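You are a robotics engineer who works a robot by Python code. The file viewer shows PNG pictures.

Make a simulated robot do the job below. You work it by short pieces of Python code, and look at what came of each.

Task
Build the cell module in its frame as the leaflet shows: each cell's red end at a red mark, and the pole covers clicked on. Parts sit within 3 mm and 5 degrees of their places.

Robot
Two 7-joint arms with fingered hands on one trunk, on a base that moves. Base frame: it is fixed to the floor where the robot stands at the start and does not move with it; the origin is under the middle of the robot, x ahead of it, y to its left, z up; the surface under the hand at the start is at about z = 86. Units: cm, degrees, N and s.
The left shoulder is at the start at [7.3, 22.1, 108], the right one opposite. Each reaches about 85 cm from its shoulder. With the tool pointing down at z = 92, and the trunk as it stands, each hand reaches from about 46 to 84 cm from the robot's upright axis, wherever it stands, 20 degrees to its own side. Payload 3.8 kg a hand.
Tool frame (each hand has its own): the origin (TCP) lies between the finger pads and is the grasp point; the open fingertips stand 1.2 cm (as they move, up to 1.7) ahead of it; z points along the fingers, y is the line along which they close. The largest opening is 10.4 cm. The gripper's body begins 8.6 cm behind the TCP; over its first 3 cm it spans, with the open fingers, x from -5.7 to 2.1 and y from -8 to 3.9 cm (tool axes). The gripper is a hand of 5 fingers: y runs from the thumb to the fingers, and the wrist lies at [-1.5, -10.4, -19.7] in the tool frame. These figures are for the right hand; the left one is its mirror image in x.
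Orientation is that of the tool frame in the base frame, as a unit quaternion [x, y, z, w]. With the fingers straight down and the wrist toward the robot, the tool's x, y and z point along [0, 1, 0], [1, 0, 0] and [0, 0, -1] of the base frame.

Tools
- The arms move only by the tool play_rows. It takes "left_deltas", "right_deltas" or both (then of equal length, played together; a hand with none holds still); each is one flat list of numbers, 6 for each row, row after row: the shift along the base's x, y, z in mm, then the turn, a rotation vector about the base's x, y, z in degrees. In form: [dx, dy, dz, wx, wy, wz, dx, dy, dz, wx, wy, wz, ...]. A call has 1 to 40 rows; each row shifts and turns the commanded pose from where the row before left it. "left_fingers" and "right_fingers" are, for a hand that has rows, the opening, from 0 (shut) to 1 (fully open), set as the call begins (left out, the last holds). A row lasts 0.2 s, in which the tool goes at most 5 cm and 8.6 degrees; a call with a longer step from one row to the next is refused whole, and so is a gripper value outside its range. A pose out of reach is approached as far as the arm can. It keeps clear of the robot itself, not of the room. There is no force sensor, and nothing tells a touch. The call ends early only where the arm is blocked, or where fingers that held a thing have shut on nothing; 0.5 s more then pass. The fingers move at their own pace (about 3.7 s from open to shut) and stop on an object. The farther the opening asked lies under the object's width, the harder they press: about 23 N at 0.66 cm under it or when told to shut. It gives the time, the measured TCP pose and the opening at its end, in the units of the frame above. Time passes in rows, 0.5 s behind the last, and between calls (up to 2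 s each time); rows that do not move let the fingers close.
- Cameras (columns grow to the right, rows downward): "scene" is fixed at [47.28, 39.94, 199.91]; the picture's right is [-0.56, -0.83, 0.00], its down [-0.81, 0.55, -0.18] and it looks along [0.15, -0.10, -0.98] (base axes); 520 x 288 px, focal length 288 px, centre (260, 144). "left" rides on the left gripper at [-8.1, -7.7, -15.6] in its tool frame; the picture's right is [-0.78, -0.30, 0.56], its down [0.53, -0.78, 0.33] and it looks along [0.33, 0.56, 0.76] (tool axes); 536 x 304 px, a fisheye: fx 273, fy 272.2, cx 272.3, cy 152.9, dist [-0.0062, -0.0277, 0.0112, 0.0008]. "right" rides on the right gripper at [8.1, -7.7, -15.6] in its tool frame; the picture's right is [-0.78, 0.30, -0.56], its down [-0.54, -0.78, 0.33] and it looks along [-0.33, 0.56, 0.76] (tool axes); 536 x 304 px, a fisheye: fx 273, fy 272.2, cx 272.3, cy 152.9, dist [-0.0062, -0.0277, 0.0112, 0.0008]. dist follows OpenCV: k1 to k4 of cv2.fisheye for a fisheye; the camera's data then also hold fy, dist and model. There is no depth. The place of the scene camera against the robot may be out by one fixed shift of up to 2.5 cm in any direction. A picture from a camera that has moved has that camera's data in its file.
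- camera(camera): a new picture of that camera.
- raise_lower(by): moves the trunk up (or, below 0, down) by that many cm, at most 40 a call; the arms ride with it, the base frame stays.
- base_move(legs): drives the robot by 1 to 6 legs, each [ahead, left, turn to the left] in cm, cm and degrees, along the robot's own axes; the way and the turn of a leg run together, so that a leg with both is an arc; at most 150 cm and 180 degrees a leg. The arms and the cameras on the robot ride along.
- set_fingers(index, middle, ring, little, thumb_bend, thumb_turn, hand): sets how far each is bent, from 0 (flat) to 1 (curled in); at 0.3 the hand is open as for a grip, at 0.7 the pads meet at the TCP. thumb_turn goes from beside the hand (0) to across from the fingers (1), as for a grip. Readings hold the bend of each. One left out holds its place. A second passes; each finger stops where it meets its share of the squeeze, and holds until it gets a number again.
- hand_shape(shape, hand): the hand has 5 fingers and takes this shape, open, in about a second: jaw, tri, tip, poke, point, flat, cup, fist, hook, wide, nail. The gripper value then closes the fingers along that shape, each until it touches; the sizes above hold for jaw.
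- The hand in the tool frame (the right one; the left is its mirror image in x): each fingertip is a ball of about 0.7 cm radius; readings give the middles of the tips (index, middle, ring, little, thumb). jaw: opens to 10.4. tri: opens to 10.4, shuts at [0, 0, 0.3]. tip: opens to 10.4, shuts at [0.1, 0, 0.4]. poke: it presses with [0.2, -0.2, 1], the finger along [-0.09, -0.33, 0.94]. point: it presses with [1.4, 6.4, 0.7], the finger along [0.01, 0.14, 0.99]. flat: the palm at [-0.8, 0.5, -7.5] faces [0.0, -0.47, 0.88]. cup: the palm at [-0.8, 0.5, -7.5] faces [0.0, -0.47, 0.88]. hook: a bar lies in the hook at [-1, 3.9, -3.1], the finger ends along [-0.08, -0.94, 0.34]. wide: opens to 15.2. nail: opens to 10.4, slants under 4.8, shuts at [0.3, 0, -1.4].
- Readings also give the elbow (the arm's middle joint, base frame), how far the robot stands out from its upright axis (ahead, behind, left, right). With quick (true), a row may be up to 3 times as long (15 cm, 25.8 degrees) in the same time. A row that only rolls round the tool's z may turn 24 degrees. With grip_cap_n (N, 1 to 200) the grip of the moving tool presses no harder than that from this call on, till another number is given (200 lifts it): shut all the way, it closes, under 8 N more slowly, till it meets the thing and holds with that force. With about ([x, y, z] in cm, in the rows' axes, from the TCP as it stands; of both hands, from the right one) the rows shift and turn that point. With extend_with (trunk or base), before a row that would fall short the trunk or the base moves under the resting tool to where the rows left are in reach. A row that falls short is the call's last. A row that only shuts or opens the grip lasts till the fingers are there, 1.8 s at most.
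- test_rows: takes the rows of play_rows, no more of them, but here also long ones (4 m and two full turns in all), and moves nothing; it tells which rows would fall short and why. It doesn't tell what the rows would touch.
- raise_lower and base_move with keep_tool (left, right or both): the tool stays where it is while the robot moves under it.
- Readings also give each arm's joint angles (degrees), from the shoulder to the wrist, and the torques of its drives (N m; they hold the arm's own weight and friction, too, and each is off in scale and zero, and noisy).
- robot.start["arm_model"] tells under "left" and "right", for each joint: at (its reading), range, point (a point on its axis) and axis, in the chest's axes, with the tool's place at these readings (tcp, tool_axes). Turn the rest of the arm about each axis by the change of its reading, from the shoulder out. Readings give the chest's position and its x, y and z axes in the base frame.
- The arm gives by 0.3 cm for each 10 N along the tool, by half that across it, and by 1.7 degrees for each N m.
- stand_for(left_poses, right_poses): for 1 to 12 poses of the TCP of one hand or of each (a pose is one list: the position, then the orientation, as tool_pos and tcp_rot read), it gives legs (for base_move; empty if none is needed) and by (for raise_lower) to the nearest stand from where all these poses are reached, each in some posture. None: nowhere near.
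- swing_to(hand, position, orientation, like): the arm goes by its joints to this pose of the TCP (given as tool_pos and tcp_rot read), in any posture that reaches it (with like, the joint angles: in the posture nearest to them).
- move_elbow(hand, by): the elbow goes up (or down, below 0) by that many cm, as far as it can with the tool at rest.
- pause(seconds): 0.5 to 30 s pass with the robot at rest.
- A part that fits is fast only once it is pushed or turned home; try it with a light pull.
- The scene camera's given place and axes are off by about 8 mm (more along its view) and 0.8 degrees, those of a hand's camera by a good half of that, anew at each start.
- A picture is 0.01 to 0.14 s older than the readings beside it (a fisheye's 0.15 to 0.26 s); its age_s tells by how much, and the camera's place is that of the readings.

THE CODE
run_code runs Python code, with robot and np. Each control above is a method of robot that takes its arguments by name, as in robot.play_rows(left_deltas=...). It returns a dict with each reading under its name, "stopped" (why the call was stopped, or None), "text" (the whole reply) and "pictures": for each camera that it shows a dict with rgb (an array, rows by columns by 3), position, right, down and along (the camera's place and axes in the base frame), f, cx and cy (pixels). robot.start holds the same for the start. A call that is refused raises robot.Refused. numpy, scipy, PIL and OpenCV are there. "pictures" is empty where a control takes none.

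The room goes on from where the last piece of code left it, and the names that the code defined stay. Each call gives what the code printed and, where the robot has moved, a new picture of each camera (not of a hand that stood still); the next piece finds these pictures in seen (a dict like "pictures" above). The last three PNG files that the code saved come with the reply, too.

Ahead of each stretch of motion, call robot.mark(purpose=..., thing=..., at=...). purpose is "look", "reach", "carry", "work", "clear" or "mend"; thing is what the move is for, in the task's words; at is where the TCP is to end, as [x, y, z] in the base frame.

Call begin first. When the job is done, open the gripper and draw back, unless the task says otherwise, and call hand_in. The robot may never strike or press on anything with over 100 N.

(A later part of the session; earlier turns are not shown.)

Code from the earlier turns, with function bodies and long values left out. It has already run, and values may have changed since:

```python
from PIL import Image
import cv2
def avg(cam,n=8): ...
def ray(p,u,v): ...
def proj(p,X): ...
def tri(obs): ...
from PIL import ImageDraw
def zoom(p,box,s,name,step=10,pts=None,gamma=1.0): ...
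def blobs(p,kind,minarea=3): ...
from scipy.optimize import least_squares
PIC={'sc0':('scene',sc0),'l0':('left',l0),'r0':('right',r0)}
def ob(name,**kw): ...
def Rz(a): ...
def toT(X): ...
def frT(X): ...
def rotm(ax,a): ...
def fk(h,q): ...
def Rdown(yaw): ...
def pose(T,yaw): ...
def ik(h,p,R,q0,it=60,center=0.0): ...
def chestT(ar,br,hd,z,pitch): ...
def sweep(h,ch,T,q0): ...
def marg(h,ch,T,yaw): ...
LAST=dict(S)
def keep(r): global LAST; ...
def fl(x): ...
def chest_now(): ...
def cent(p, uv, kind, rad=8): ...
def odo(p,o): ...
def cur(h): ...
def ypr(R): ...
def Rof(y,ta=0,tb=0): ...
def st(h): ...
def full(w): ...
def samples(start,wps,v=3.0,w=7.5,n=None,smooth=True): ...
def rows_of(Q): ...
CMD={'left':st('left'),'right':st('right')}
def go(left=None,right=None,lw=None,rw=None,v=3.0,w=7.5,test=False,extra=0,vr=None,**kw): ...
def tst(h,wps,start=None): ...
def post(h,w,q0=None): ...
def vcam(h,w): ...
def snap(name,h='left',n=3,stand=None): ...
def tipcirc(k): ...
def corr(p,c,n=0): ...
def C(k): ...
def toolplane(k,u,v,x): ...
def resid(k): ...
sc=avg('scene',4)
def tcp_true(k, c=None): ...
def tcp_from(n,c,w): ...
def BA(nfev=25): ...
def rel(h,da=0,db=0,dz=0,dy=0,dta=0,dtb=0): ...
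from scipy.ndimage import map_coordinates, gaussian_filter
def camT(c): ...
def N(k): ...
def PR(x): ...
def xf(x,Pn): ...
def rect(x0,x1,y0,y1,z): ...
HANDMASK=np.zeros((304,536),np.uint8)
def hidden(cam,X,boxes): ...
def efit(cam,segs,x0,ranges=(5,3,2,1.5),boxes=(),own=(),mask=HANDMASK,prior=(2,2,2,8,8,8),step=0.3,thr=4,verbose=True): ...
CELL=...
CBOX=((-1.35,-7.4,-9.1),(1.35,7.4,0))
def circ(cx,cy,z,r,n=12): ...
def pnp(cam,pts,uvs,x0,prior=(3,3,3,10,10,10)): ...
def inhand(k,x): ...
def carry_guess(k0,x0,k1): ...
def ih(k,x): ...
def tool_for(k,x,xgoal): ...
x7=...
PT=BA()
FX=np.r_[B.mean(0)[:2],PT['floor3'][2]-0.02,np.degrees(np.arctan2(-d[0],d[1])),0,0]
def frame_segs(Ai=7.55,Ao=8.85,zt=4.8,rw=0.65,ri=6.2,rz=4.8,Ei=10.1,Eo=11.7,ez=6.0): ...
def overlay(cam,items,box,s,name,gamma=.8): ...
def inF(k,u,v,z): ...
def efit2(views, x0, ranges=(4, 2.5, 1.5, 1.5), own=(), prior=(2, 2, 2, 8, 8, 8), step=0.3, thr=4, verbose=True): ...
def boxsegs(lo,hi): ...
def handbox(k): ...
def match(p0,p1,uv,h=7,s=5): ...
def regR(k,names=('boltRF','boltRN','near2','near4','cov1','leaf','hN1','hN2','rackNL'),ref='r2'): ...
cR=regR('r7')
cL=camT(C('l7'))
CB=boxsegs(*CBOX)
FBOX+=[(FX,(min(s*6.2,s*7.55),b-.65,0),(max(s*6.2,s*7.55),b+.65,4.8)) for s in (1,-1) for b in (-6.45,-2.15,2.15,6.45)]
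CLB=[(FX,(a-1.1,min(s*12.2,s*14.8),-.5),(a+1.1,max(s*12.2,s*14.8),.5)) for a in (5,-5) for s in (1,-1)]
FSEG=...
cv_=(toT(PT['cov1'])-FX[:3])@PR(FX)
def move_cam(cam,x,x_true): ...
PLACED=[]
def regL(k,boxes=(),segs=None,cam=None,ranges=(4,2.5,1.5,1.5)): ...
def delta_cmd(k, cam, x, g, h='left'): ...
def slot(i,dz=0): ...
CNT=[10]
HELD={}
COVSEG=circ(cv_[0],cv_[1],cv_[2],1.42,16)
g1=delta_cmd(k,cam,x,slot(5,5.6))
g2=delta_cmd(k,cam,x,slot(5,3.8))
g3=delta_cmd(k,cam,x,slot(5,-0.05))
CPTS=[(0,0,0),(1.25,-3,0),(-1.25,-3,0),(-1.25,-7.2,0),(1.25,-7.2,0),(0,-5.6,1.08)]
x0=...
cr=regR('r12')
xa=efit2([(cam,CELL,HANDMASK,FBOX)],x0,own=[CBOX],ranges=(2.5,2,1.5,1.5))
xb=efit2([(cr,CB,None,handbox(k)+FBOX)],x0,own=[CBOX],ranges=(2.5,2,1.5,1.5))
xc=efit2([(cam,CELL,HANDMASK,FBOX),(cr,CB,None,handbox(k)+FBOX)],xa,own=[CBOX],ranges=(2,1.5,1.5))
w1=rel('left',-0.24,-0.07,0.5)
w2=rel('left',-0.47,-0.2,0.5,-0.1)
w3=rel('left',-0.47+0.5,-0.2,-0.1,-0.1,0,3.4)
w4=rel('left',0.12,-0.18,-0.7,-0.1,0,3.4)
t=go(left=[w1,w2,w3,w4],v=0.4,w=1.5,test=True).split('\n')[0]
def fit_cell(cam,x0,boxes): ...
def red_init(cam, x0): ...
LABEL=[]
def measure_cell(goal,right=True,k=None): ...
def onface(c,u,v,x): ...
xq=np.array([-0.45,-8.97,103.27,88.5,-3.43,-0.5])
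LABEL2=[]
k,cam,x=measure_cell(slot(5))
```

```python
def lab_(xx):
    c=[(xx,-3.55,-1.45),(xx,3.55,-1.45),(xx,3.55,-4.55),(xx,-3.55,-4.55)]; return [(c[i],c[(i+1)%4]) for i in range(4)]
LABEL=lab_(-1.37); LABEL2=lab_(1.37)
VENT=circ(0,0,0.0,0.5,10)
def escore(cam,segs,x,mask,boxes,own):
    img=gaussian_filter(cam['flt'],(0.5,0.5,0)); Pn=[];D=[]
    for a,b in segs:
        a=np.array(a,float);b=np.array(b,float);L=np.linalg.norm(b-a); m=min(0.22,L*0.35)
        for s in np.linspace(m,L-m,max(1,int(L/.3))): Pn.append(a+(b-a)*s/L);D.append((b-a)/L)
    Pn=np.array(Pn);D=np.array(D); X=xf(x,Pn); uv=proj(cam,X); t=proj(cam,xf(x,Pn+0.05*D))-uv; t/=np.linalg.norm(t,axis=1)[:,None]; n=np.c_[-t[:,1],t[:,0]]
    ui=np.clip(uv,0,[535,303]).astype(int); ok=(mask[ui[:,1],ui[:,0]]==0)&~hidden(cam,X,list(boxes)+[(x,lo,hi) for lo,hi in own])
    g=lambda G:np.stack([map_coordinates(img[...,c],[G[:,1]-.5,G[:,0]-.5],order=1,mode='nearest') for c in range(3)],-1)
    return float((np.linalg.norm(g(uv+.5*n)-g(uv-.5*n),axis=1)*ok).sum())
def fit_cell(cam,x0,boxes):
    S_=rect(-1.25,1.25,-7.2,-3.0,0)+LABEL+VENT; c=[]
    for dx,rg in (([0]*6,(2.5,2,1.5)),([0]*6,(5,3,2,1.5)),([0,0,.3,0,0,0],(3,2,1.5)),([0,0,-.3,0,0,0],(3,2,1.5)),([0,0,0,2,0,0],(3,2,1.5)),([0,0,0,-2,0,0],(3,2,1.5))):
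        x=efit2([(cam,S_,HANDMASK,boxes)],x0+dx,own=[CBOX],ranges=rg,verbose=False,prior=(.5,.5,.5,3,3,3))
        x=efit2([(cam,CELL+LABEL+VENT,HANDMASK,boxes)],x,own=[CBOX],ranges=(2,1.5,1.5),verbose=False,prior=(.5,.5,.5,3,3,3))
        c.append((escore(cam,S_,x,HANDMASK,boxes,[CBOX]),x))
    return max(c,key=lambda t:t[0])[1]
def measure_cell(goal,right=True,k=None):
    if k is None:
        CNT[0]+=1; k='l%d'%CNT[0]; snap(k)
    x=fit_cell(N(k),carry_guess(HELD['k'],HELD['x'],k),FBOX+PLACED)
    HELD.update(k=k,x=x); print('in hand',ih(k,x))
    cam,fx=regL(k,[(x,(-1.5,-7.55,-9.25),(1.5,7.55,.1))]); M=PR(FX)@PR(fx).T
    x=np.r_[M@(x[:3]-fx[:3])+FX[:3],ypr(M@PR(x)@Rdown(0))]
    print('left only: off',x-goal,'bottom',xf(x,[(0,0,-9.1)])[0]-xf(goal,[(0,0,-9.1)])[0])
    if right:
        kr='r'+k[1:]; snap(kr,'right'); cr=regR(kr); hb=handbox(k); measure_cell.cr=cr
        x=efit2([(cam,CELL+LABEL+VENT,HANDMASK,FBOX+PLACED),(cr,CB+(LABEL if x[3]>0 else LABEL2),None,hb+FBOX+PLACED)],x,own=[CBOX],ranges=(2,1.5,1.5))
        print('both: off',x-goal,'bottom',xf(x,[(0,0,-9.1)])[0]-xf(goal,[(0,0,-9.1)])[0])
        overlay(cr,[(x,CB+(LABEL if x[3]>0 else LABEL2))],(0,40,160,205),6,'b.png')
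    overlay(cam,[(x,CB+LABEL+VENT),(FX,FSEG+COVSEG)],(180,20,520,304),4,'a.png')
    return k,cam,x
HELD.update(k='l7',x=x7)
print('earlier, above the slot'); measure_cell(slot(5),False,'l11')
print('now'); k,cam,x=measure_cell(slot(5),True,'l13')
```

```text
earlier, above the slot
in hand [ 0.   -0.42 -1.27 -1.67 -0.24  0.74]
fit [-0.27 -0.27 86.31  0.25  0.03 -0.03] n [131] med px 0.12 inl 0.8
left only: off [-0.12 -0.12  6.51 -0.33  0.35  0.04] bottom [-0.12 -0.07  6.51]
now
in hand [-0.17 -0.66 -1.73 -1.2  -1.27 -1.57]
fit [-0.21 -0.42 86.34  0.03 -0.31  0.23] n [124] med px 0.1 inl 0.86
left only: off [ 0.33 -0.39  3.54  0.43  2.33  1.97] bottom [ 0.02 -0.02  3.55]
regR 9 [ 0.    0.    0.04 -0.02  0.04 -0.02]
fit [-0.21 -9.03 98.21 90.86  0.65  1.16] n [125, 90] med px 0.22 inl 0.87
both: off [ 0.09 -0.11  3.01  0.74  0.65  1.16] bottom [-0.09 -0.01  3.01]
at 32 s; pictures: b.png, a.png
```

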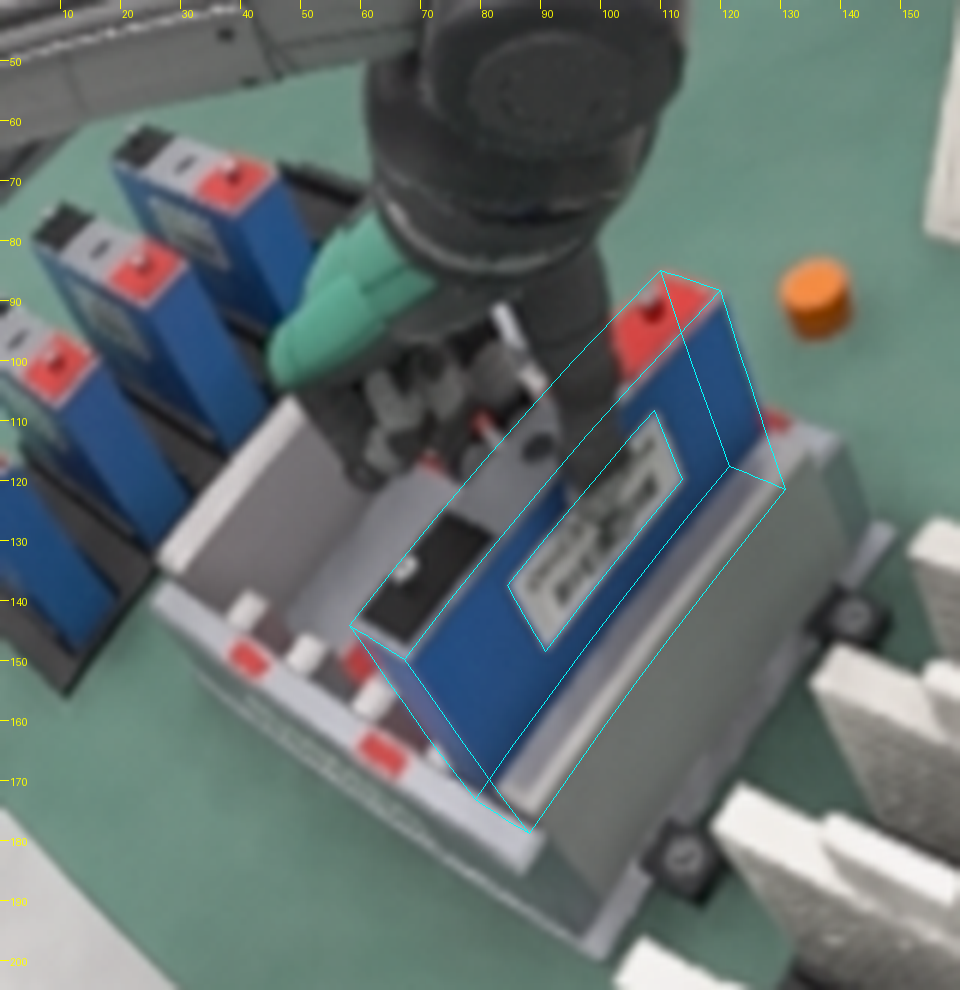

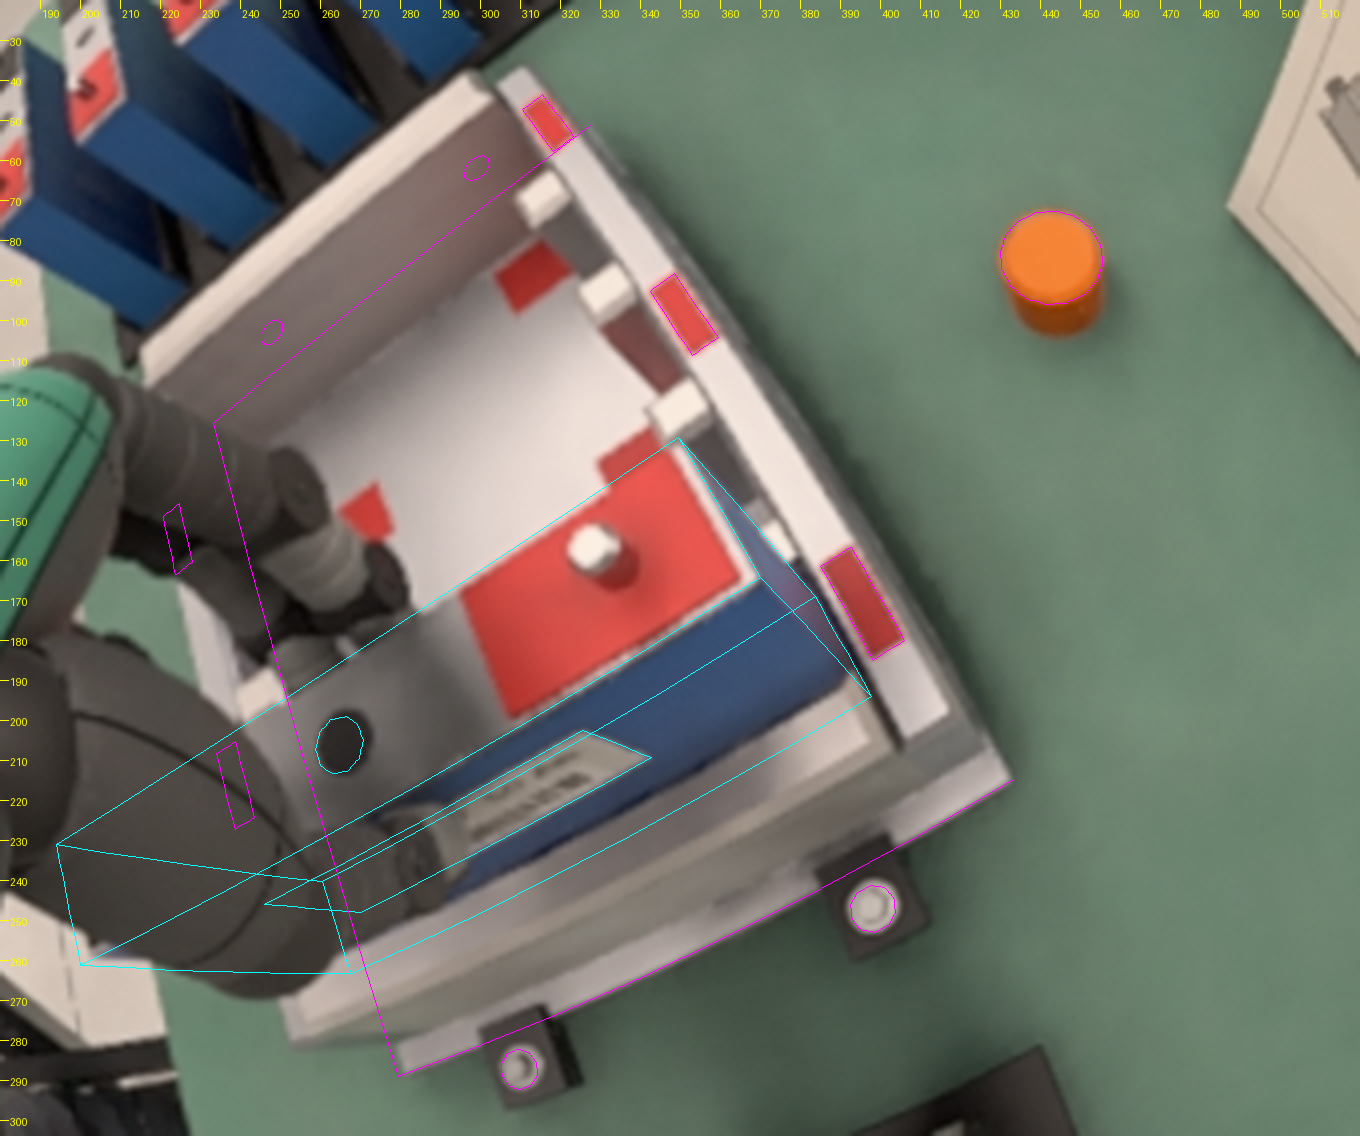

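```python
robot.mark(purpose='carry',thing='cell',at=fl(frT(st('left')[:3]+[-.1,.1,-3.1])))
r=go(left=[rel('left',-0.12,0.08,-0.6,-0.2,-0.3,-1.8),rel('left',-0.12,0.08,-3.05,-0.2,-0.3,-1.8)],v=0.7,w=1.8); print(r['left_joint torques'])
k,cam,x=measure_cell(slot(5))
```

```text
left rows 6 at [-0.21 -8.62 94.55 91.59  0.14  1.41] err [-0.21 -0.17  0.45 -0.06 -0.21  0.03] w 1.75 q [86.4, -7.6, -99.7, 44.2, 70.3, -109.7, 141.2]
[19.93, 0.46, 5.38, 0.66, -0.32, -0.96, 0.05]
in hand [-0.03 -0.68 -1.63 -1.42 -2.62 -0.54]
fit [-0.38 -0.43 86.33  0.15 -0.31  0.14] n [119] med px 0.12 inl 0.84
left only: off [ 0.21 -0.33  0.7   0.01  1.06 -1.34] bottom [ 0.43 -0.16  0.71]
regR 9 [ 0.02  0.02  0.08  0.    0.05 -0.01]
fit [-0.09 -9.26 95.91 90.19  0.99 -1.42] n [79, 37] med px 0.25 inl 0.72
both: off [ 0.21 -0.34  0.7   0.07  0.99 -1.42] bottom [ 0.44 -0.19  0.7 ]
at 33 s; pictures: scene, left, b.png, a.png
```

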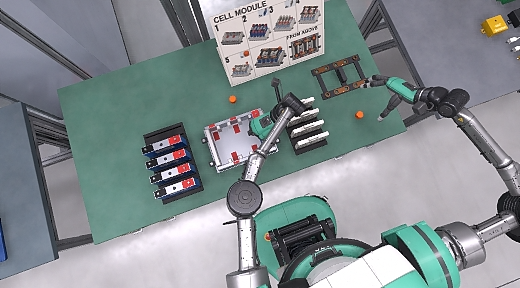

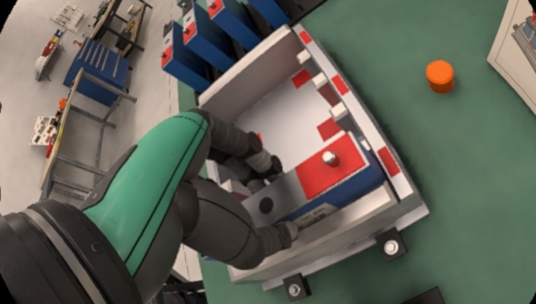

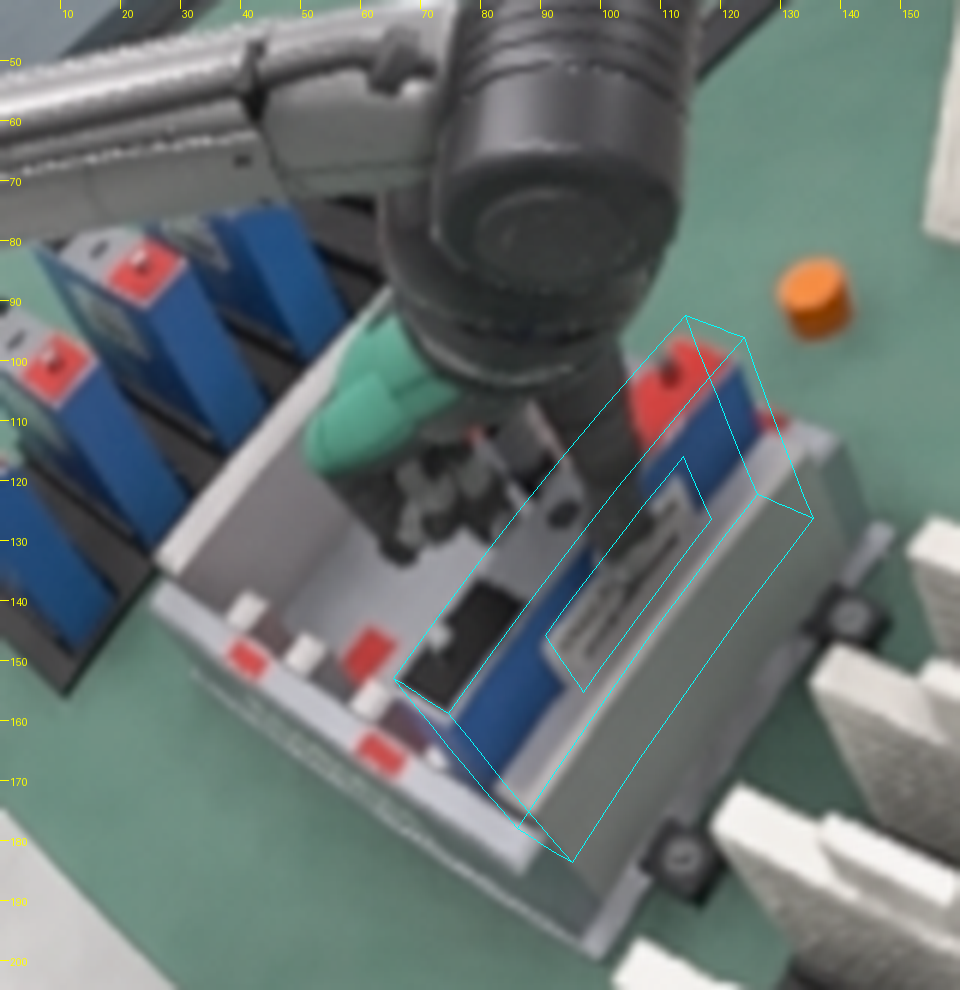

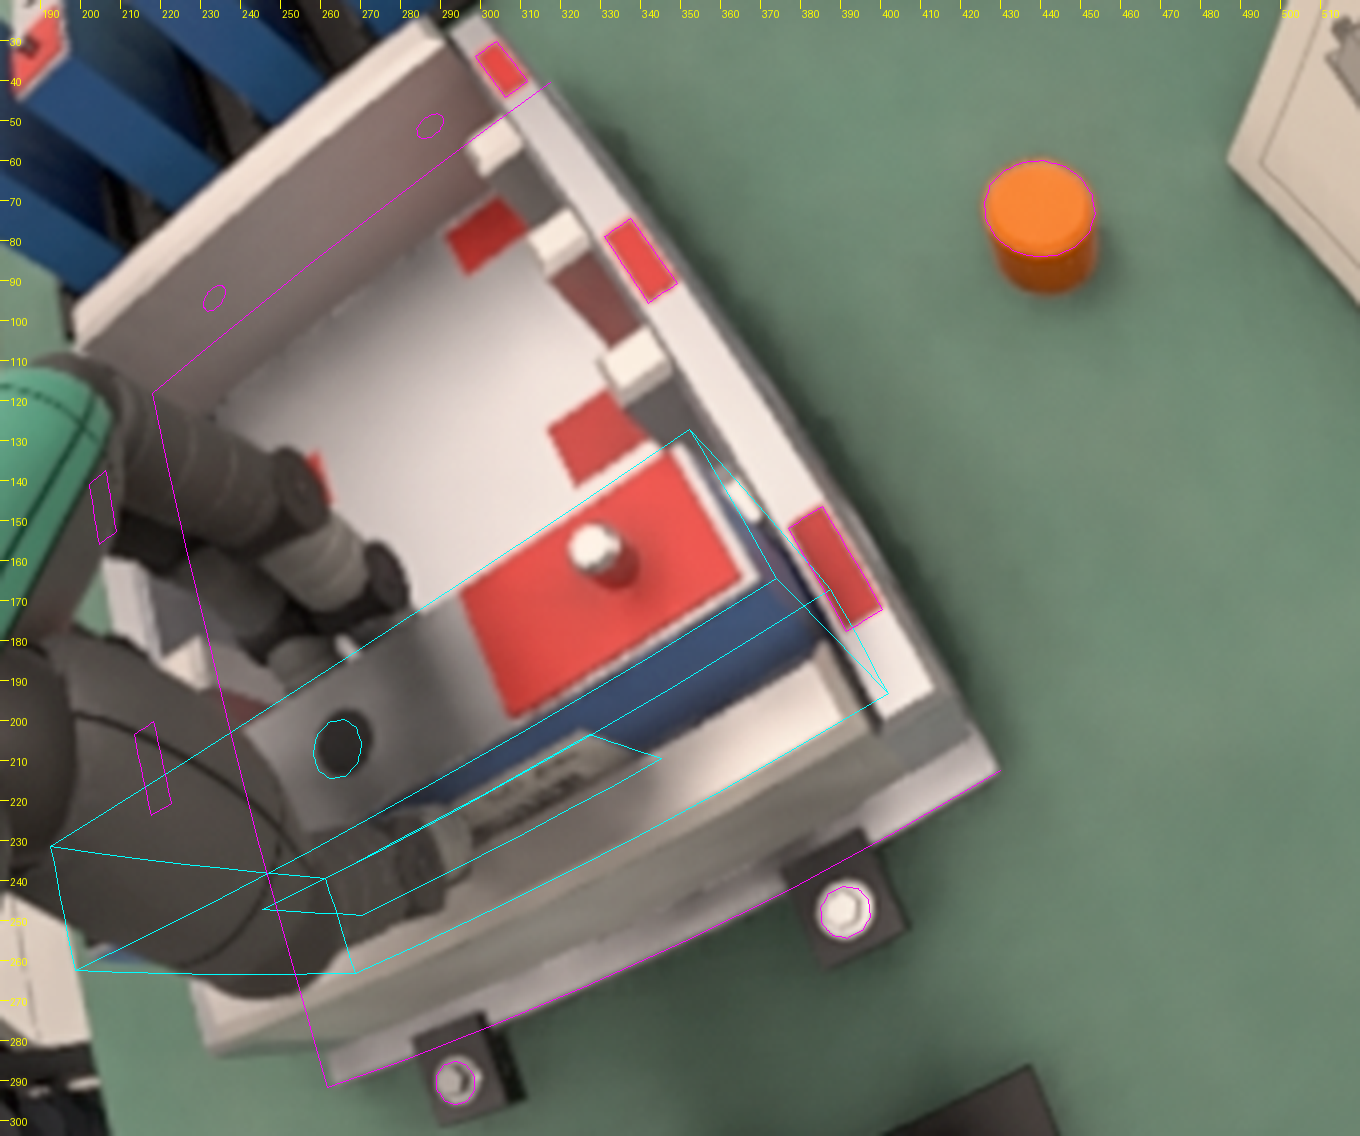

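```python
def sample(segs,step=0.3):
    Pn=[];D=[];Ou=[];Wt=[];ID=[]
    for i,sg in enumerate(segs):
        a=np.array(sg[0],float);b=np.array(sg[1],float);L=np.linalg.norm(b-a); m=min(0.22,L*0.5)
        for s in np.linspace(m,L-m,max(1,int(L/step))):
            Pn.append(a+(b-a)*s/L);D.append((b-a)/L);Ou.append(sg[2] if len(sg)>2 else (0,0,0));Wt.append(sg[3] if len(sg)>2 else (0,0,0));ID.append(i)
    return [np.array(v,float) for v in (Pn,D,Ou,Wt)]+[np.array(ID)]
def find(cam,img,Sm,x,rg,mask,boxes,thr=3):
    Pn,D,Ou,Wt,ID=Sm; H,W=img.shape[:2]
    X=xf(x,Pn); uv=proj(cam,X); t=proj(cam,xf(x,Pn+0.05*D))-uv; ln=np.linalg.norm(t,axis=1); t/=ln[:,None]; n=np.c_[-t[:,1],t[:,0]]
    sgn=np.sign(((proj(cam,xf(x,Pn+0.05*Ou))-uv)*n).sum(1)); n=n*np.where(sgn==0,1,sgn)[:,None]
    ok=(uv[:,0]>3)&(uv[:,0]<W-4)&(uv[:,1]>3)&(uv[:,1]<H-4)
    if mask is not None: ok[ok]&=mask[uv[ok,1].astype(int),uv[ok,0].astype(int)]==0
    ok&=~hidden(cam,X,boxes)
    ss=np.arange(-rg-.5,rg+.51,0.1); G=uv[:,None]+ss[None,:,None]*n[:,None]
    prof=np.stack([map_coordinates(img[...,c],[G[...,1]-.5,G[...,0]-.5],order=3,mode='nearest',prefilter=False) for c in range(3)],-1)
    dI=prof[:,10:]-prof[:,:-10]; wn=np.linalg.norm(Wt,axis=1)
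    g=np.where(wn[:,None]>0,(dI*Wt[:,None]).sum(2)/np.maximum(wn,1e-6)[:,None],np.linalg.norm(dI,axis=2)); s2=ss[5:-5]
    j=g.argmax(1); ok&=(g.max(1)>thr)&(j>0)&(j<len(s2)-1)
    return (cam,Pn[ok],(uv+s2[j][:,None]*n)[ok],n[ok],np.sqrt(np.clip(ln[ok]/0.05*0.3/3,0,1)),ID[ok],Ou[ok])
def efit2(views,x0,ranges=(4,2.5,1.5,1.5),own=(),prior=(2,2,2,8,8,8),thr=3,verbose=True,extra=None,xp=None):
    x=np.array(x0,float); x00=x.copy() if xp is None else np.array(xp,float); V=[(cam,sample(segs),mask,boxes) for cam,segs,mask,boxes in views]
    for rg in ranges:
        T=[find(cam,cam['flt'],Sm,x,rg,mask,list(boxes)+[(x,lo,hi) for lo,hi in own],thr) for cam,Sm,mask,boxes in V]
        sc_=max(0.4,rg/4)
        def f(y): return np.concatenate([((proj(t[0],xf(y,t[1]))-t[2])*t[3]).sum(1)/sc_ for t in T if len(t[1])])
        ww=np.concatenate([t[4] for t in T])
        def f2(y):
            r=f(y); return np.r_[ww*np.sign(r)*np.sqrt(np.log1p(r*r)),(y-x00)/np.array(prior),extra(y) if extra else []]
        x=least_squares(f2,x).x
    r=f(x)*sc_
    if verbose: print('fit',x,'n',[len(t[1]) for t in T],'med px',round(float(np.median(abs(r))),2),'inl',round(float(np.mean(abs(r)<.6)),2))
    efit2.uv=[proj(t[0],xf(x,t[1])) if len(t[1]) else [] for t in T]; efit2.T=T
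    return x
def segoff(cam,segs,x,mask,boxes,rg=3):
    t=find(cam,cam['flt'],sample(segs),x,rg,mask,boxes); uv=proj(cam,xf(x,t[1])); k_=((proj(cam,xf(x,t[1]+0.05*t[6]))-uv)*t[3]).sum(1)/0.05
    d=((t[2]-uv)*t[3]).sum(1)/k_
    return np.array([np.median(d[t[5]==i]) if (t[5]==i).sum()>0 else np.nan for i in range(len(segs))])
def srect(x0,x1,y0,y1,z,w): return [(a,b,o,w) for (a,b),o in zip(rect(x0,x1,y0,y1,z),[(0,-1,0),(1,0,0),(0,1,0),(-1,0,0)])]
def scirc(cx,cy,z,r,w,n=12):
    r=r/np.cos(np.pi/n); return [(a,b,np.r_[((np.array(a)+b)/2-[cx,cy,z])[:2]/r,0],w) for a,b in circ(cx,cy,z,r,n)]
WRED=(-1,1,0); WBLUE=(1,0,-1)
def cellmodel(pw=1.25,p0=3.0,p1=7.2,hw=1.35,hl=7.4,lw=3.55,l0=1.45,l1=4.55,vr=0.5,H=9.1,lid=.05):
    s=srect(-pw,pw,-p1,-p0,0,WRED)
    s+=[((-pw,p0,0),(pw,p0,0),(0,-1,0),(1,1,1))]
    for sg in (-1,1):
        s+=[((sg*hw,-hl,-lid),(sg*hw,hl,-lid),(0,0,1),WBLUE),((sg*hw,-hl,-H),(sg*hw,hl,-H),(0,0,-1),WBLUE)]
        xx=sg*(hw+.02)
        s+=[((xx,-lw,-l0),(xx,lw,-l0),(0,0,1),(-1,0,1)),((xx,-lw,-l1),(xx,lw,-l1),(0,0,-1),(-1,0,1)),((xx,-lw,-l0),(xx,-lw,-l1),(0,-1,0),(-1,0,1)),((xx,lw,-l0),(xx,lw,-l1),(0,1,0),(-1,0,1))]
    s+=[((hw,-hl,-.3),(hw,-hl,-H),(0,-1,0),WBLUE),((-hw,hl,-.3),(-hw,hl,-H),(0,1,0),WBLUE)]
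    return s+scirc(0,0,0,vr,(1,1,1),8)
CM=cellmodel(); ix=list(range(11))+[17,18]+list(range(19,27)); CML=[CM[i] for i in ix]
print('patch: end far inner near | black | lid bottom labT labB labR labL | vert vert | vent')
for k_,n_ in (('l4','vent4'),('l4','vent5'),('l2','vent1'),('l2','vent2'),('l3','vent3')):
    xx=np.r_[toT(PT[n_]),0.1,0,0]; print(k_,n_,segoff(camT(C(k_)),CML,xx,HANDMASK,[(xx,)+CBOX]))
print('l7',segoff(cL,CML,xq,HANDMASK,[(xq,)+CBOX]))
xx=efit2([(cam,CML,HANDMASK,FBOX)],slot(5),own=[CBOX],ranges=(6,4,2,1.5),prior=(.1,.1,.01,.3,.3,.1)); print(xx-slot(5)); print('now',segoff(cam,CML,xx,HANDMASK,FBOX+[(xx,)+CBOX]))
xx=efit2([(cam,CML,HANDMASK,FBOX)],slot(5),own=[CBOX],ranges=(6,4,2,1.5)); print(xx-slot(5))
overlay(measure_cell.cr,[(slot(5),CB)],(40,70,160,205),7,'b.png')
```

```text
patch: end far inner near | black | lid bottom labT labB labR labL | vert vert | vent
l4 vent4 [-0.03  0.02  0.04 -0.01 -0.04  0.38  2.71   nan  0.9    nan -1.23  0.06   nan  0.08  0.1   0.09  0.1   0.09  0.08  0.08  0.06]
l4 vent5 [-0.02  0.06  0.04 -0.03   nan  0.3  -0.76  0.05  0.16 -0.03   nan  0.06   nan  0.07  0.1   0.1   0.12  0.11  0.11  0.07  0.09]
l2 vent1 [ 0.01  0.13  0.02 -0.04   nan  0.23 -0.55  0.07  0.21 -0.01   nan  0.1    nan  0.11   nan   nan  0.09  0.08  0.07  0.1   0.09]
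l2 vent2 [ 0.    0.2   0.04 -0.11   nan  0.35  0.58  0.17  0.03 -0.01  0.03  0.05   nan   nan   nan   nan   nan   nan   nan   nan   nan]
l3 vent3 [ 0.    0.24  0.03 -0.15   nan  0.21   nan  0.08   nan  0.     nan  0.09   nan  0.11  0.1   0.05  0.07  0.08  0.06  0.08  0.09]
l7 [-0.01  0.04 -0.01 -0.04   nan  0.35 -0.04  0.06  0.03  0.01   nan -0.     nan   nan   nan   nan   nan  0.12  0.13   nan   nan]
fit [-0.39 -8.81 95.21 90.75 -0.09 -0.1 ] n [73] med px 0.14 inl 0.93
[-0.09  0.11  0.01  0.63 -0.09 -0.1 ]
now [ 0.    0.01  0.    0.     nan  0.27   nan -0.07   nan -0.03   nan  0.02   nan   nan   nan   nan   nan  0.18  0.19   nan   nan]
fit [-0.37 -8.87 95.26 91.06 -0.27 -0.36] n [75] med px 0.15 inl 0.91
[-0.08  0.05  0.05  0.95 -0.27 -0.36]
at 33 s; pictures: b.png
```

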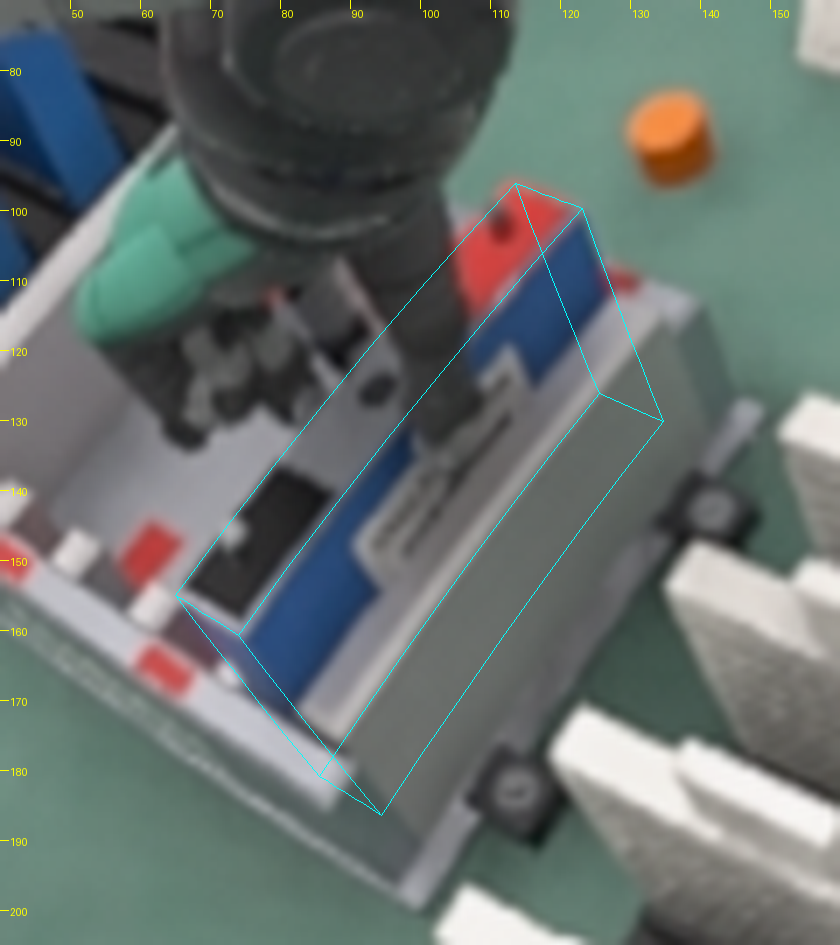

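```python
def cellmodel(pw=1.25,p0=2.99,p1=7.2,hw=1.35,hl=7.42,lw=3.55,l0=1.42,l1=4.6,vr=0.59,H=9.1,lid=.05):
    top=srect(-pw,pw,-p1,-p0,0.03,WRED)+[((-pw,3.03,0.03),(pw,3.03,0.03),(0,-1,0),(1,1,1)),((-pw,p1,0.03),(pw,p1,0.03),(0,1,0),(1,1,1))]+scirc(0,0,0,vr,(1,1,1),10)
    side={}
    for sg in (-1,1):
        xx=sg*(hw+.02)
        side[sg]=[((sg*hw,-3,-lid),(sg*hw,3,-lid),(0,0,1),(1,.6,0)),((sg*hw,-hl,-H),(sg*hw,hl,-H),(0,0,-1),WBLUE),
          ((xx,-lw,-l0),(xx,lw,-l0),(0,0,1),(-1,-.5,.3)),((xx,-lw,-l1),(xx,lw,-l1),(0,0,-1),(-1,-.5,.3)),((xx,-lw,-l0),(xx,-lw,-l1),(0,-1,0),(-1,-.5,.3)),((xx,lw,-l0),(xx,lw,-l1),(0,1,0),(-1,-.5,.3))]
    return top,side
CTOP,CSIDE=cellmodel()
def cellsegs(cam,x):
    o=PR(x).T@(cam['position']-x[:3]); sg=-1 if o[0]<0 else 1; s=CTOP+CSIDE[sg]
    for e in (-1,1):
        sx=-sg if o[1]*e>7.4 else sg
        s=s+[((sx*1.35,e*7.42,-.3),(sx*1.35,e*7.42,-9.1),(0,e,0),WBLUE)]
    return s
FSEG=[]
for sg,bs in ((1,(-8.6,0,8.6)),(-1,(-4.3,4.3))):
    for b in bs: FSEG+=srect(min(sg*7.87,sg*8.63),max(sg*7.87,sg*8.63),b-1.17,b+1.17,4.85,WRED)+srect(min(sg*3.25,sg*6.85),max(sg*3.25,sg*6.85),b-1.08,b+1.08,0.02,WRED)
FSEG+=[srect(-9.2,9.2,-12.7,12.7,0,(-1,0,-.5))[i] for i in (0,2)]
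for a in (5,-5):
    for s_ in (1,-1): FSEG+=scirc(a,13.8*s_,0.7,0.57,(-1,-1,-1),8)
COVSEG=scirc(cv_[0],cv_[1],cv_[2],1.42,(-1,-.2,0),16)
print('frame model residuals',segoff(cL,FSEG+COVSEG,FX,HANDMASK,FBOX+CLB+[(xq,)+CBOX]))
print(segoff(camT(C('l2')),FSEG,FX,HANDMASK,FBOX+CLB))
print(segoff(camT(C('r1')),FSEG,FX,None,FBOX+CLB))
PLACED.append((slot(5),)+CBOX)
robot.mark(purpose='clear',thing='cell',at=fl(frT(rel('left',dz=4.8)[:3])))
r=go(left=[rel('left',-.1,-.1,0.3)],lw=3.6,extra=1)
robot.mark(purpose='reach',thing='cell',at=fl(frT([6.3,27.73,94.8])))
wp=[rel('left',dz=4.6),[5.5,25,99,6,0,-6],[6.55,27.8,97.3,0,0,-6]]
t=go(left=wp,v=[2,3.2,1.5],test=True).split('\n')[0]; print(t)
if t.startswith('every'): r=go(left=wp,v=[2,3.2,1.5])
```

```text
frame model residuals [ 0.02  0.06 -0.    0.01   nan   nan   nan   nan  0.01  0.07 -0.01  0.01   nan   nan   nan   nan  0.02  0.11 -0.01  0.    0.     nan -0.04 -0.18   nan   nan
   nan   nan   nan   nan   nan   nan   nan   nan   nan   nan -0.07 -0.18  0.05   nan  0.06  0.02   nan   nan   nan   nan   nan   nan   nan   nan  0.02  0.
  0.04  0.04  0.08  0.09  0.08  0.05   nan   nan   nan   nan   nan   nan   nan   nan  0.03  0.01  0.03  0.04  0.07  0.1   0.06  0.03 -0.01 -0.06 -0.04 -0.06
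 -0.12 -0.09 -0.03 -0.03 -0.01 -0.01  0.04  0.04  0.05  0.09  0.03  0.  ]
[  nan   nan   nan   nan -0.03   nan  0.02 -0.14   nan   nan   nan   nan  0.03  0.06  0.01 -0.12  0.03  0.08   nan  0.02  0.1   0.11   nan -0.12   nan  0.02
 -0.02   nan  0.03 -0.17 -0.02   nan  0.08  0.01 -0.01  0.07  0.19 -0.17  0.01   nan   nan  0.08  0.    0.05  0.1   0.11  0.1   0.03  0.03  0.04   nan   nan
   nan   nan   nan   nan   nan   nan  0.    0.03  0.05  0.07  0.07  0.04  0.01 -0.01   nan   nan   nan   nan   nan   nan   nan   nan]
[ 0.03  0.22 -0.01 -0.02 -0.07  0.08 -0.07 -0.27  0.02  0.23 -0.01 -0.02  0.    0.02 -0.05 -0.22  0.03  0.21  0.01 -0.02  0.    0.05 -0.16 -0.19  0.09  0.
 -0.05  0.09  0.   -0.21 -0.07 -0.09  0.08 -0.02  0.    0.08 -0.02 -0.18 -0.08 -0.07  0.07 -0.16  0.    0.   -0.05  0.    0.05 -0.05 -0.05  0.    0.   -0.2
 -0.13  0.03  0.05  0.05  0.08  0.08  0.05  0.05  0.    0.05  0.02 -0.02 -0.03  0.03  0.1  -0.1  -0.1   0.03  0.08  0.12  0.1   0.1 ]
left rows 3 at [-0.38 -8.53 94.62 91.59  0.24  1.54] err [-0.28  0.02  0.22 -0.06 -0.11  0.16] w 3.57 q [86.4, -7.4, -99.6, 44.7, 70.3, -109.9, 141.5]
every row is in reach
left rows 18 at [ 6.35 27.71 97.46 -0.02  0.1  -5.71] err [-0.2  -0.09  0.16 -0.02  0.1   0.29] w 3.57 q [96.4, 65.6, -107.6, 85.1, 71.2, -36.4, 31.4]
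at 39 s; pictures: scene, left
```

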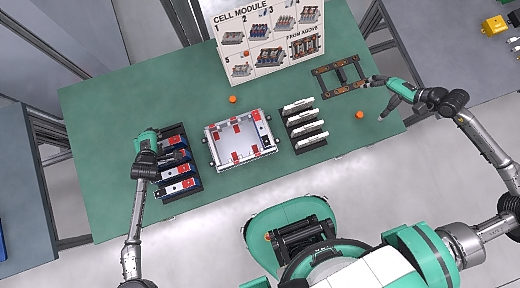

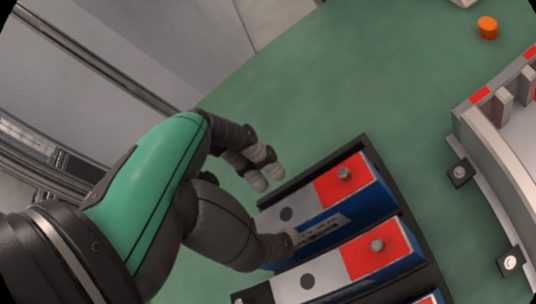

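```python
FSEG=[]
for sg,bs in ((1,(-8.6,0,8.6)),(-1,(-4.3,4.3))):
    for b in bs: FSEG+=srect(min(sg*7.87,sg*8.71),max(sg*7.87,sg*8.71),b-1.18,b+1.18,4.85,WRED)+srect(min(sg*3.42,sg*6.88),max(sg*3.42,sg*6.88),b-1.08,b+1.08,0.02,WRED)
FSEG+=[srect(-9.2,9.2,-12.7,12.7,0,(-1,0,-.5))[i] for i in (0,2)]
for a in (5,-5):
    for s_ in (1,-1): FSEG+=scirc(a,13.8*s_,0.7,0.62,(-1,-1,-1),8)
def toF(x,segs):
    M=PR(FX).T@PR(x); f=lambda p:(xf(x,[p])[0]-FX[:3])@PR(FX)
    return [(f(s[0]),f(s[1]),M@np.array(s[2]),s[3]) for s in segs]
RACK={i:np.r_[toT(PT['vent%d'%i]),0.0,0,0] for i in range(1,6)}
def reexpress(x,fx):
    M=PR(FX)@PR(fx).T; return np.r_[M@(x[:3]-fx[:3])+FX[:3],ypr(M@PR(x)@Rdown(0))]
def measure_pick(i):
    CNT[0]+=1; k='l%d'%CNT[0]; snap(k); n=N(k)
    bx=[(RACK[j],)+CBOX for j in range(1,i+1)]
    segs=FSEG+COVSEG
    for j in range(3,i+1): segs=segs+toF(RACK[j],CTOP)
    cam,fx=regL(k,bx,segs,ranges=(6,4,2.5,1.5))
    x=efit2([(cam,cellsegs(cam,RACK[i]),HANDMASK,bx[:-1]+[(RACK[i],(-2,-8,-9.1),(2,8,-7))])],RACK[i],own=[CBOX],prior=(.3,.3,.03,1,.1,.1),ranges=(5,3,2,1.5))
    t=reexpress(PIC[k][1]['tcp'],fx); print('tcp true',t,'cell - tcp',x[:3]-t[:3])
    overlay(cam,[(x,CB),(FX,segs)],(180,20,536,304),3.5,'a.png')
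    HELD.update(k=k); return k,x,t
k,x,t=measure_pick(4)
sc=avg('scene',3); zoom(sc,(120,100,290,215),7,'b.png')
```

```text
fit [-0.41  0.19 86.15 -0.27  0.29 -0.15] n [215] med px 0.2 inl 0.87
fit [ 6.18 27.72 95.28  0.65 -0.13  0.02] n [117] med px 0.21 inl 0.8
tcp true [ 6.29 27.31 97.26  0.39 -0.15 -5.56] cell - tcp [-0.1   0.41 -1.98]
Traceback (most recent call last):
  File "code40", line 24, in <module>
    k,x,t=measure_pick(4)
          ~~~~~~~~~~~~^^^
  File "code40", line 22, in measure_pick
    overlay(cam,[(x,CB),(FX,segs)],(180,20,536,304),3.5,'a.png')
    ~~~~~~~^^^^^^^^^^^^^^^^^^^^^^^^^^^^^^^^^^^^^^^^^^^^^^^^^^^^^
  File "code30", line 19, in overlay
    for a,b in segs:
        ^^^
ValueError: too many values to unpack (expected 2)
at 39 s; pictures: a.png
```

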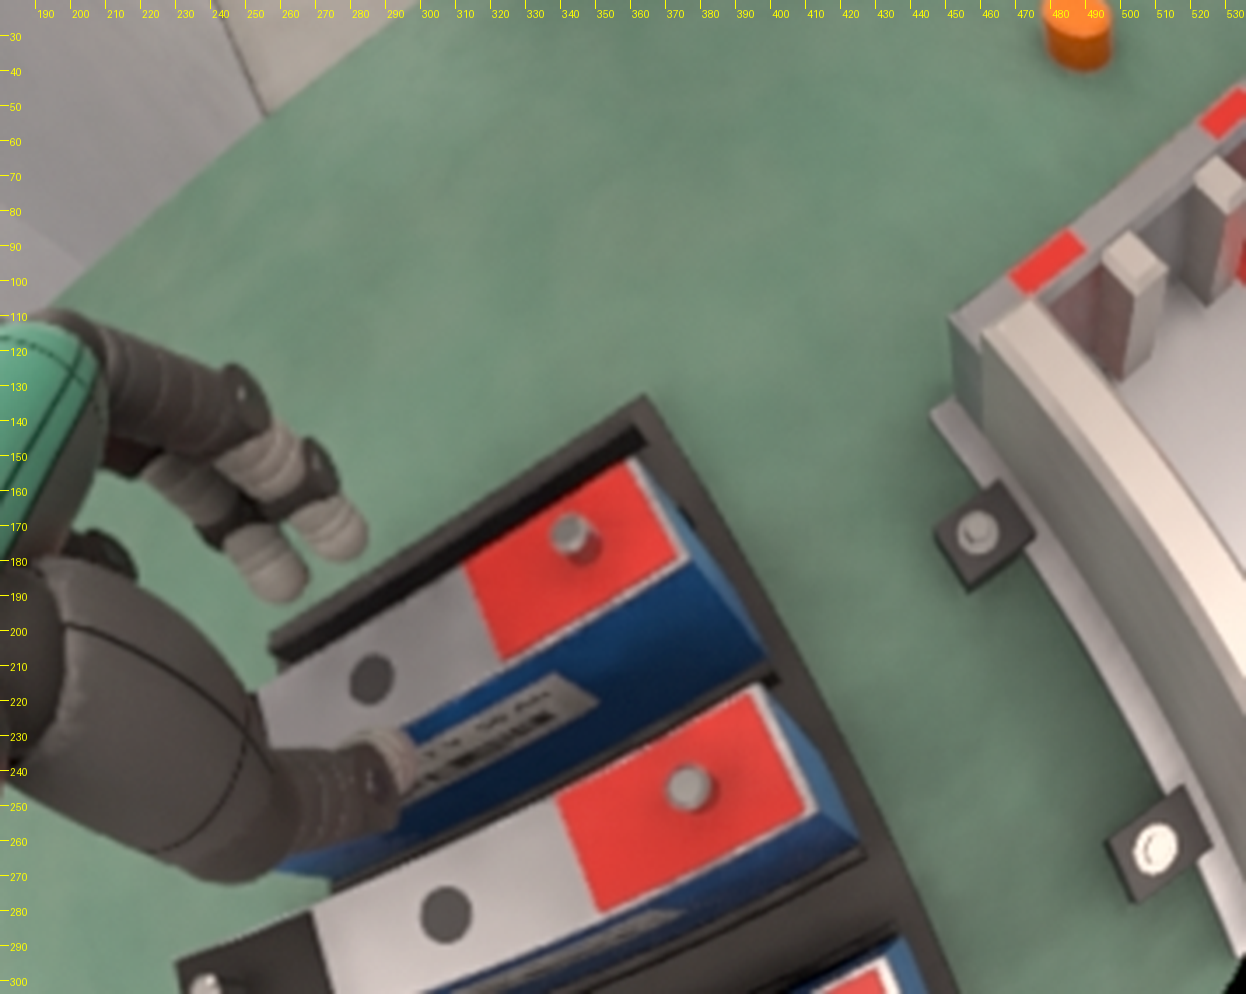

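```python
def overlay(cam,items,box,s,name,gamma=.8):
    zoom(cam,box,s,name,gamma=gamma); im=Image.open(name); d=ImageDraw.Draw(im)
    for (x,segs),col in zip(items,[(0,255,255),(255,0,255),(0,255,0),(255,255,0)]*4):
        for sg in segs:
            uv=(proj(cam,xf(np.array(x,float),np.linspace(sg[0],sg[1],8)))-box[:2])*s; d.line([tuple(q) for q in uv],fill=col,width=1)
    im.save(name)
def measure_cell(goal,right=True,k=None,reg=True):
    if k is None:
        CNT[0]+=1; k='l%d'%CNT[0]; snap(k)
    n=N(k); x=carry_guess(HELD['k'],HELD['x'],k); tp=PIC[k][1]['tips']; ym=((tp[0,1]+tp[1,1])/2+tp[4,1])/2
    x=efit2([(n,cellsegs(n,x),HANDMASK,FBOX+PLACED)],x,own=[CBOX],ranges=(8,6,4,2.5,1.5),prior=(.3,.3,.3,3,3,3))
    HELD.update(k=k,x=x); print('in hand',ih(k,x),'tips mid',round(ym,2))
    if not reg:
        overlay(n,[(x,CB)],(180,100,450,304),4,'a.png'); return k,n,x
    segs=FSEG+COVSEG
    for b in PLACED: segs=segs+toF(b[0],CTOP)*0
    cam,fx=regL(k,[(x,(-1.5,-7.55,-9.25),(1.5,7.55,.1))],segs,ranges=(7,5,3,1.5,1.5)); x=reexpress(x,fx)
    print('left only: off',x-goal,'bottom',xf(x,[(0,0,-9.1)])[0]-xf(goal,[(0,0,-9.1)])[0])
    if right:
        kr='r'+k[1:]; snap(kr,'right'); cr=regR(kr); hb=handbox(k); measure_cell.cr=cr
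        x=efit2([(cam,cellsegs(cam,x),HANDMASK,FBOX+PLACED),(cr,cellsegs(cr,x),None,hb+FBOX+PLACED)],x,own=[CBOX],ranges=(3,2,1.5,1.5))
        print('both: off',x-goal,'bottom',xf(x,[(0,0,-9.1)])[0]-xf(goal,[(0,0,-9.1)])[0])
        overlay(cr,[(x,CB+(LABEL if x[3]>0 else LABEL2))],(0,40,160,205),6,'b.png')
    overlay(cam,[(x,CB+LABEL),(FX,segs)],(180,0,520,304),4,'a.png')
    return k,cam,x
def grip_cell(x,t,depth):
    d=x[:3]-t[:3]+[0.15,0,-depth]
    r=go(left=[rel('left',d[0],d[1],-0.5,x[3]-t[3]),rel('left',*d,x[3]-t[3])],v=[0.8,1.2])
    if st('left')[2]-CMD['left'][2]>0.4: print('held up',r['left_joint torques']); return False
    r=go(left=[CMD['left']],lw=0); print(r['left_fingertips'],r['left_joint torques'])
    w=st('left'); PIC['g']=('left',{'tcp':w}); HELD.update(k='g',x=np.r_[w[:3]+[-.3,0,depth],w[3],0,0])
    return 1.4<r['left_width']<2.6
def carry_cell(i,k,x):
    g=tool_for(k,x,slot(i,6.8 if i in(1,5) else 5.9))
    top=CMD['left'].copy(); top[2]=106; mid=g.copy(); mid[2]=105.6
    m1=top+(mid-top)*0.85; m1[3:]=mid[3:]
    wp=[top,m1,mid,g]; kw=dict(v=[2.2,2.6,2.0,1.4],w=6.5)
    t=go(left=wp,test=True,**kw).split('\n')[0]; print(t)
    if t.startswith('every'): go(left=wp,**kw); return True
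x=np.array([6.2,27.72,95.28,0.3,0,0]); t=np.array([6.29,27.31,97.26,0.39,-0.15,-5.56])
if grip_cell(x,t,0.55):
    robot.mark(purpose='carry',thing='cell',at=fl(frT(slot(4,-0.5)[:3])))
    r=go(left=[rel('left',dz=2.2)],v=0.9); print(r['left_joint torques'])
    k,cam,x=measure_cell(slot(4),reg=False)
```

```text
left rows 4 at [ 6.43 28.09 94.89 -0.02  0.1  -5.71] err [-0.18 -0.12  0.12  0.07  0.1   0.29] w 3.57 q [95.0, 64.1, -110.5, 82.6, 70.7, -32.1, 32.4]
left rows 2 at [ 6.39 28.09 94.89  0.05  0.1  -5.71] err [-0.22 -0.12  0.12  0.14  0.1   0.29] w 1.95 q [95.0, 64.1, -110.5, 82.7, 70.7, -32.2, 32.5]
[[-0.9, 1.62, 0.4], [0.85, 1.62, 0.39], [2.47, -0.72, -6.18], [3.56, -0.75, -6.76], [-0.03, -2.0, 0.25]] [17.06, 1.46, 9.33, 0.32, -0.23, 0.9, 0.09]
left rows 4 at [ 6.45 28.21 96.89  0.05  0.1  -5.71] err [-0.16 -0.   -0.08  0.14  0.1   0.29] w 1.94 q [96.8, 65.3, -109.1, 84.2, 71.7, -35.1, 31.1]
[21.63, 1.2, 13.09, 0.53, -0.36, 1.53, 0.16]
fit [ 6.22 27.81 97.55  0.42  0.89 -0.66] n [147] med px 0.18 inl 0.92
in hand [-0.4  -0.16 -0.68  0.32  0.8   5.05] tips mid -0.24
at 43 s; pictures: scene, left, a.png
```

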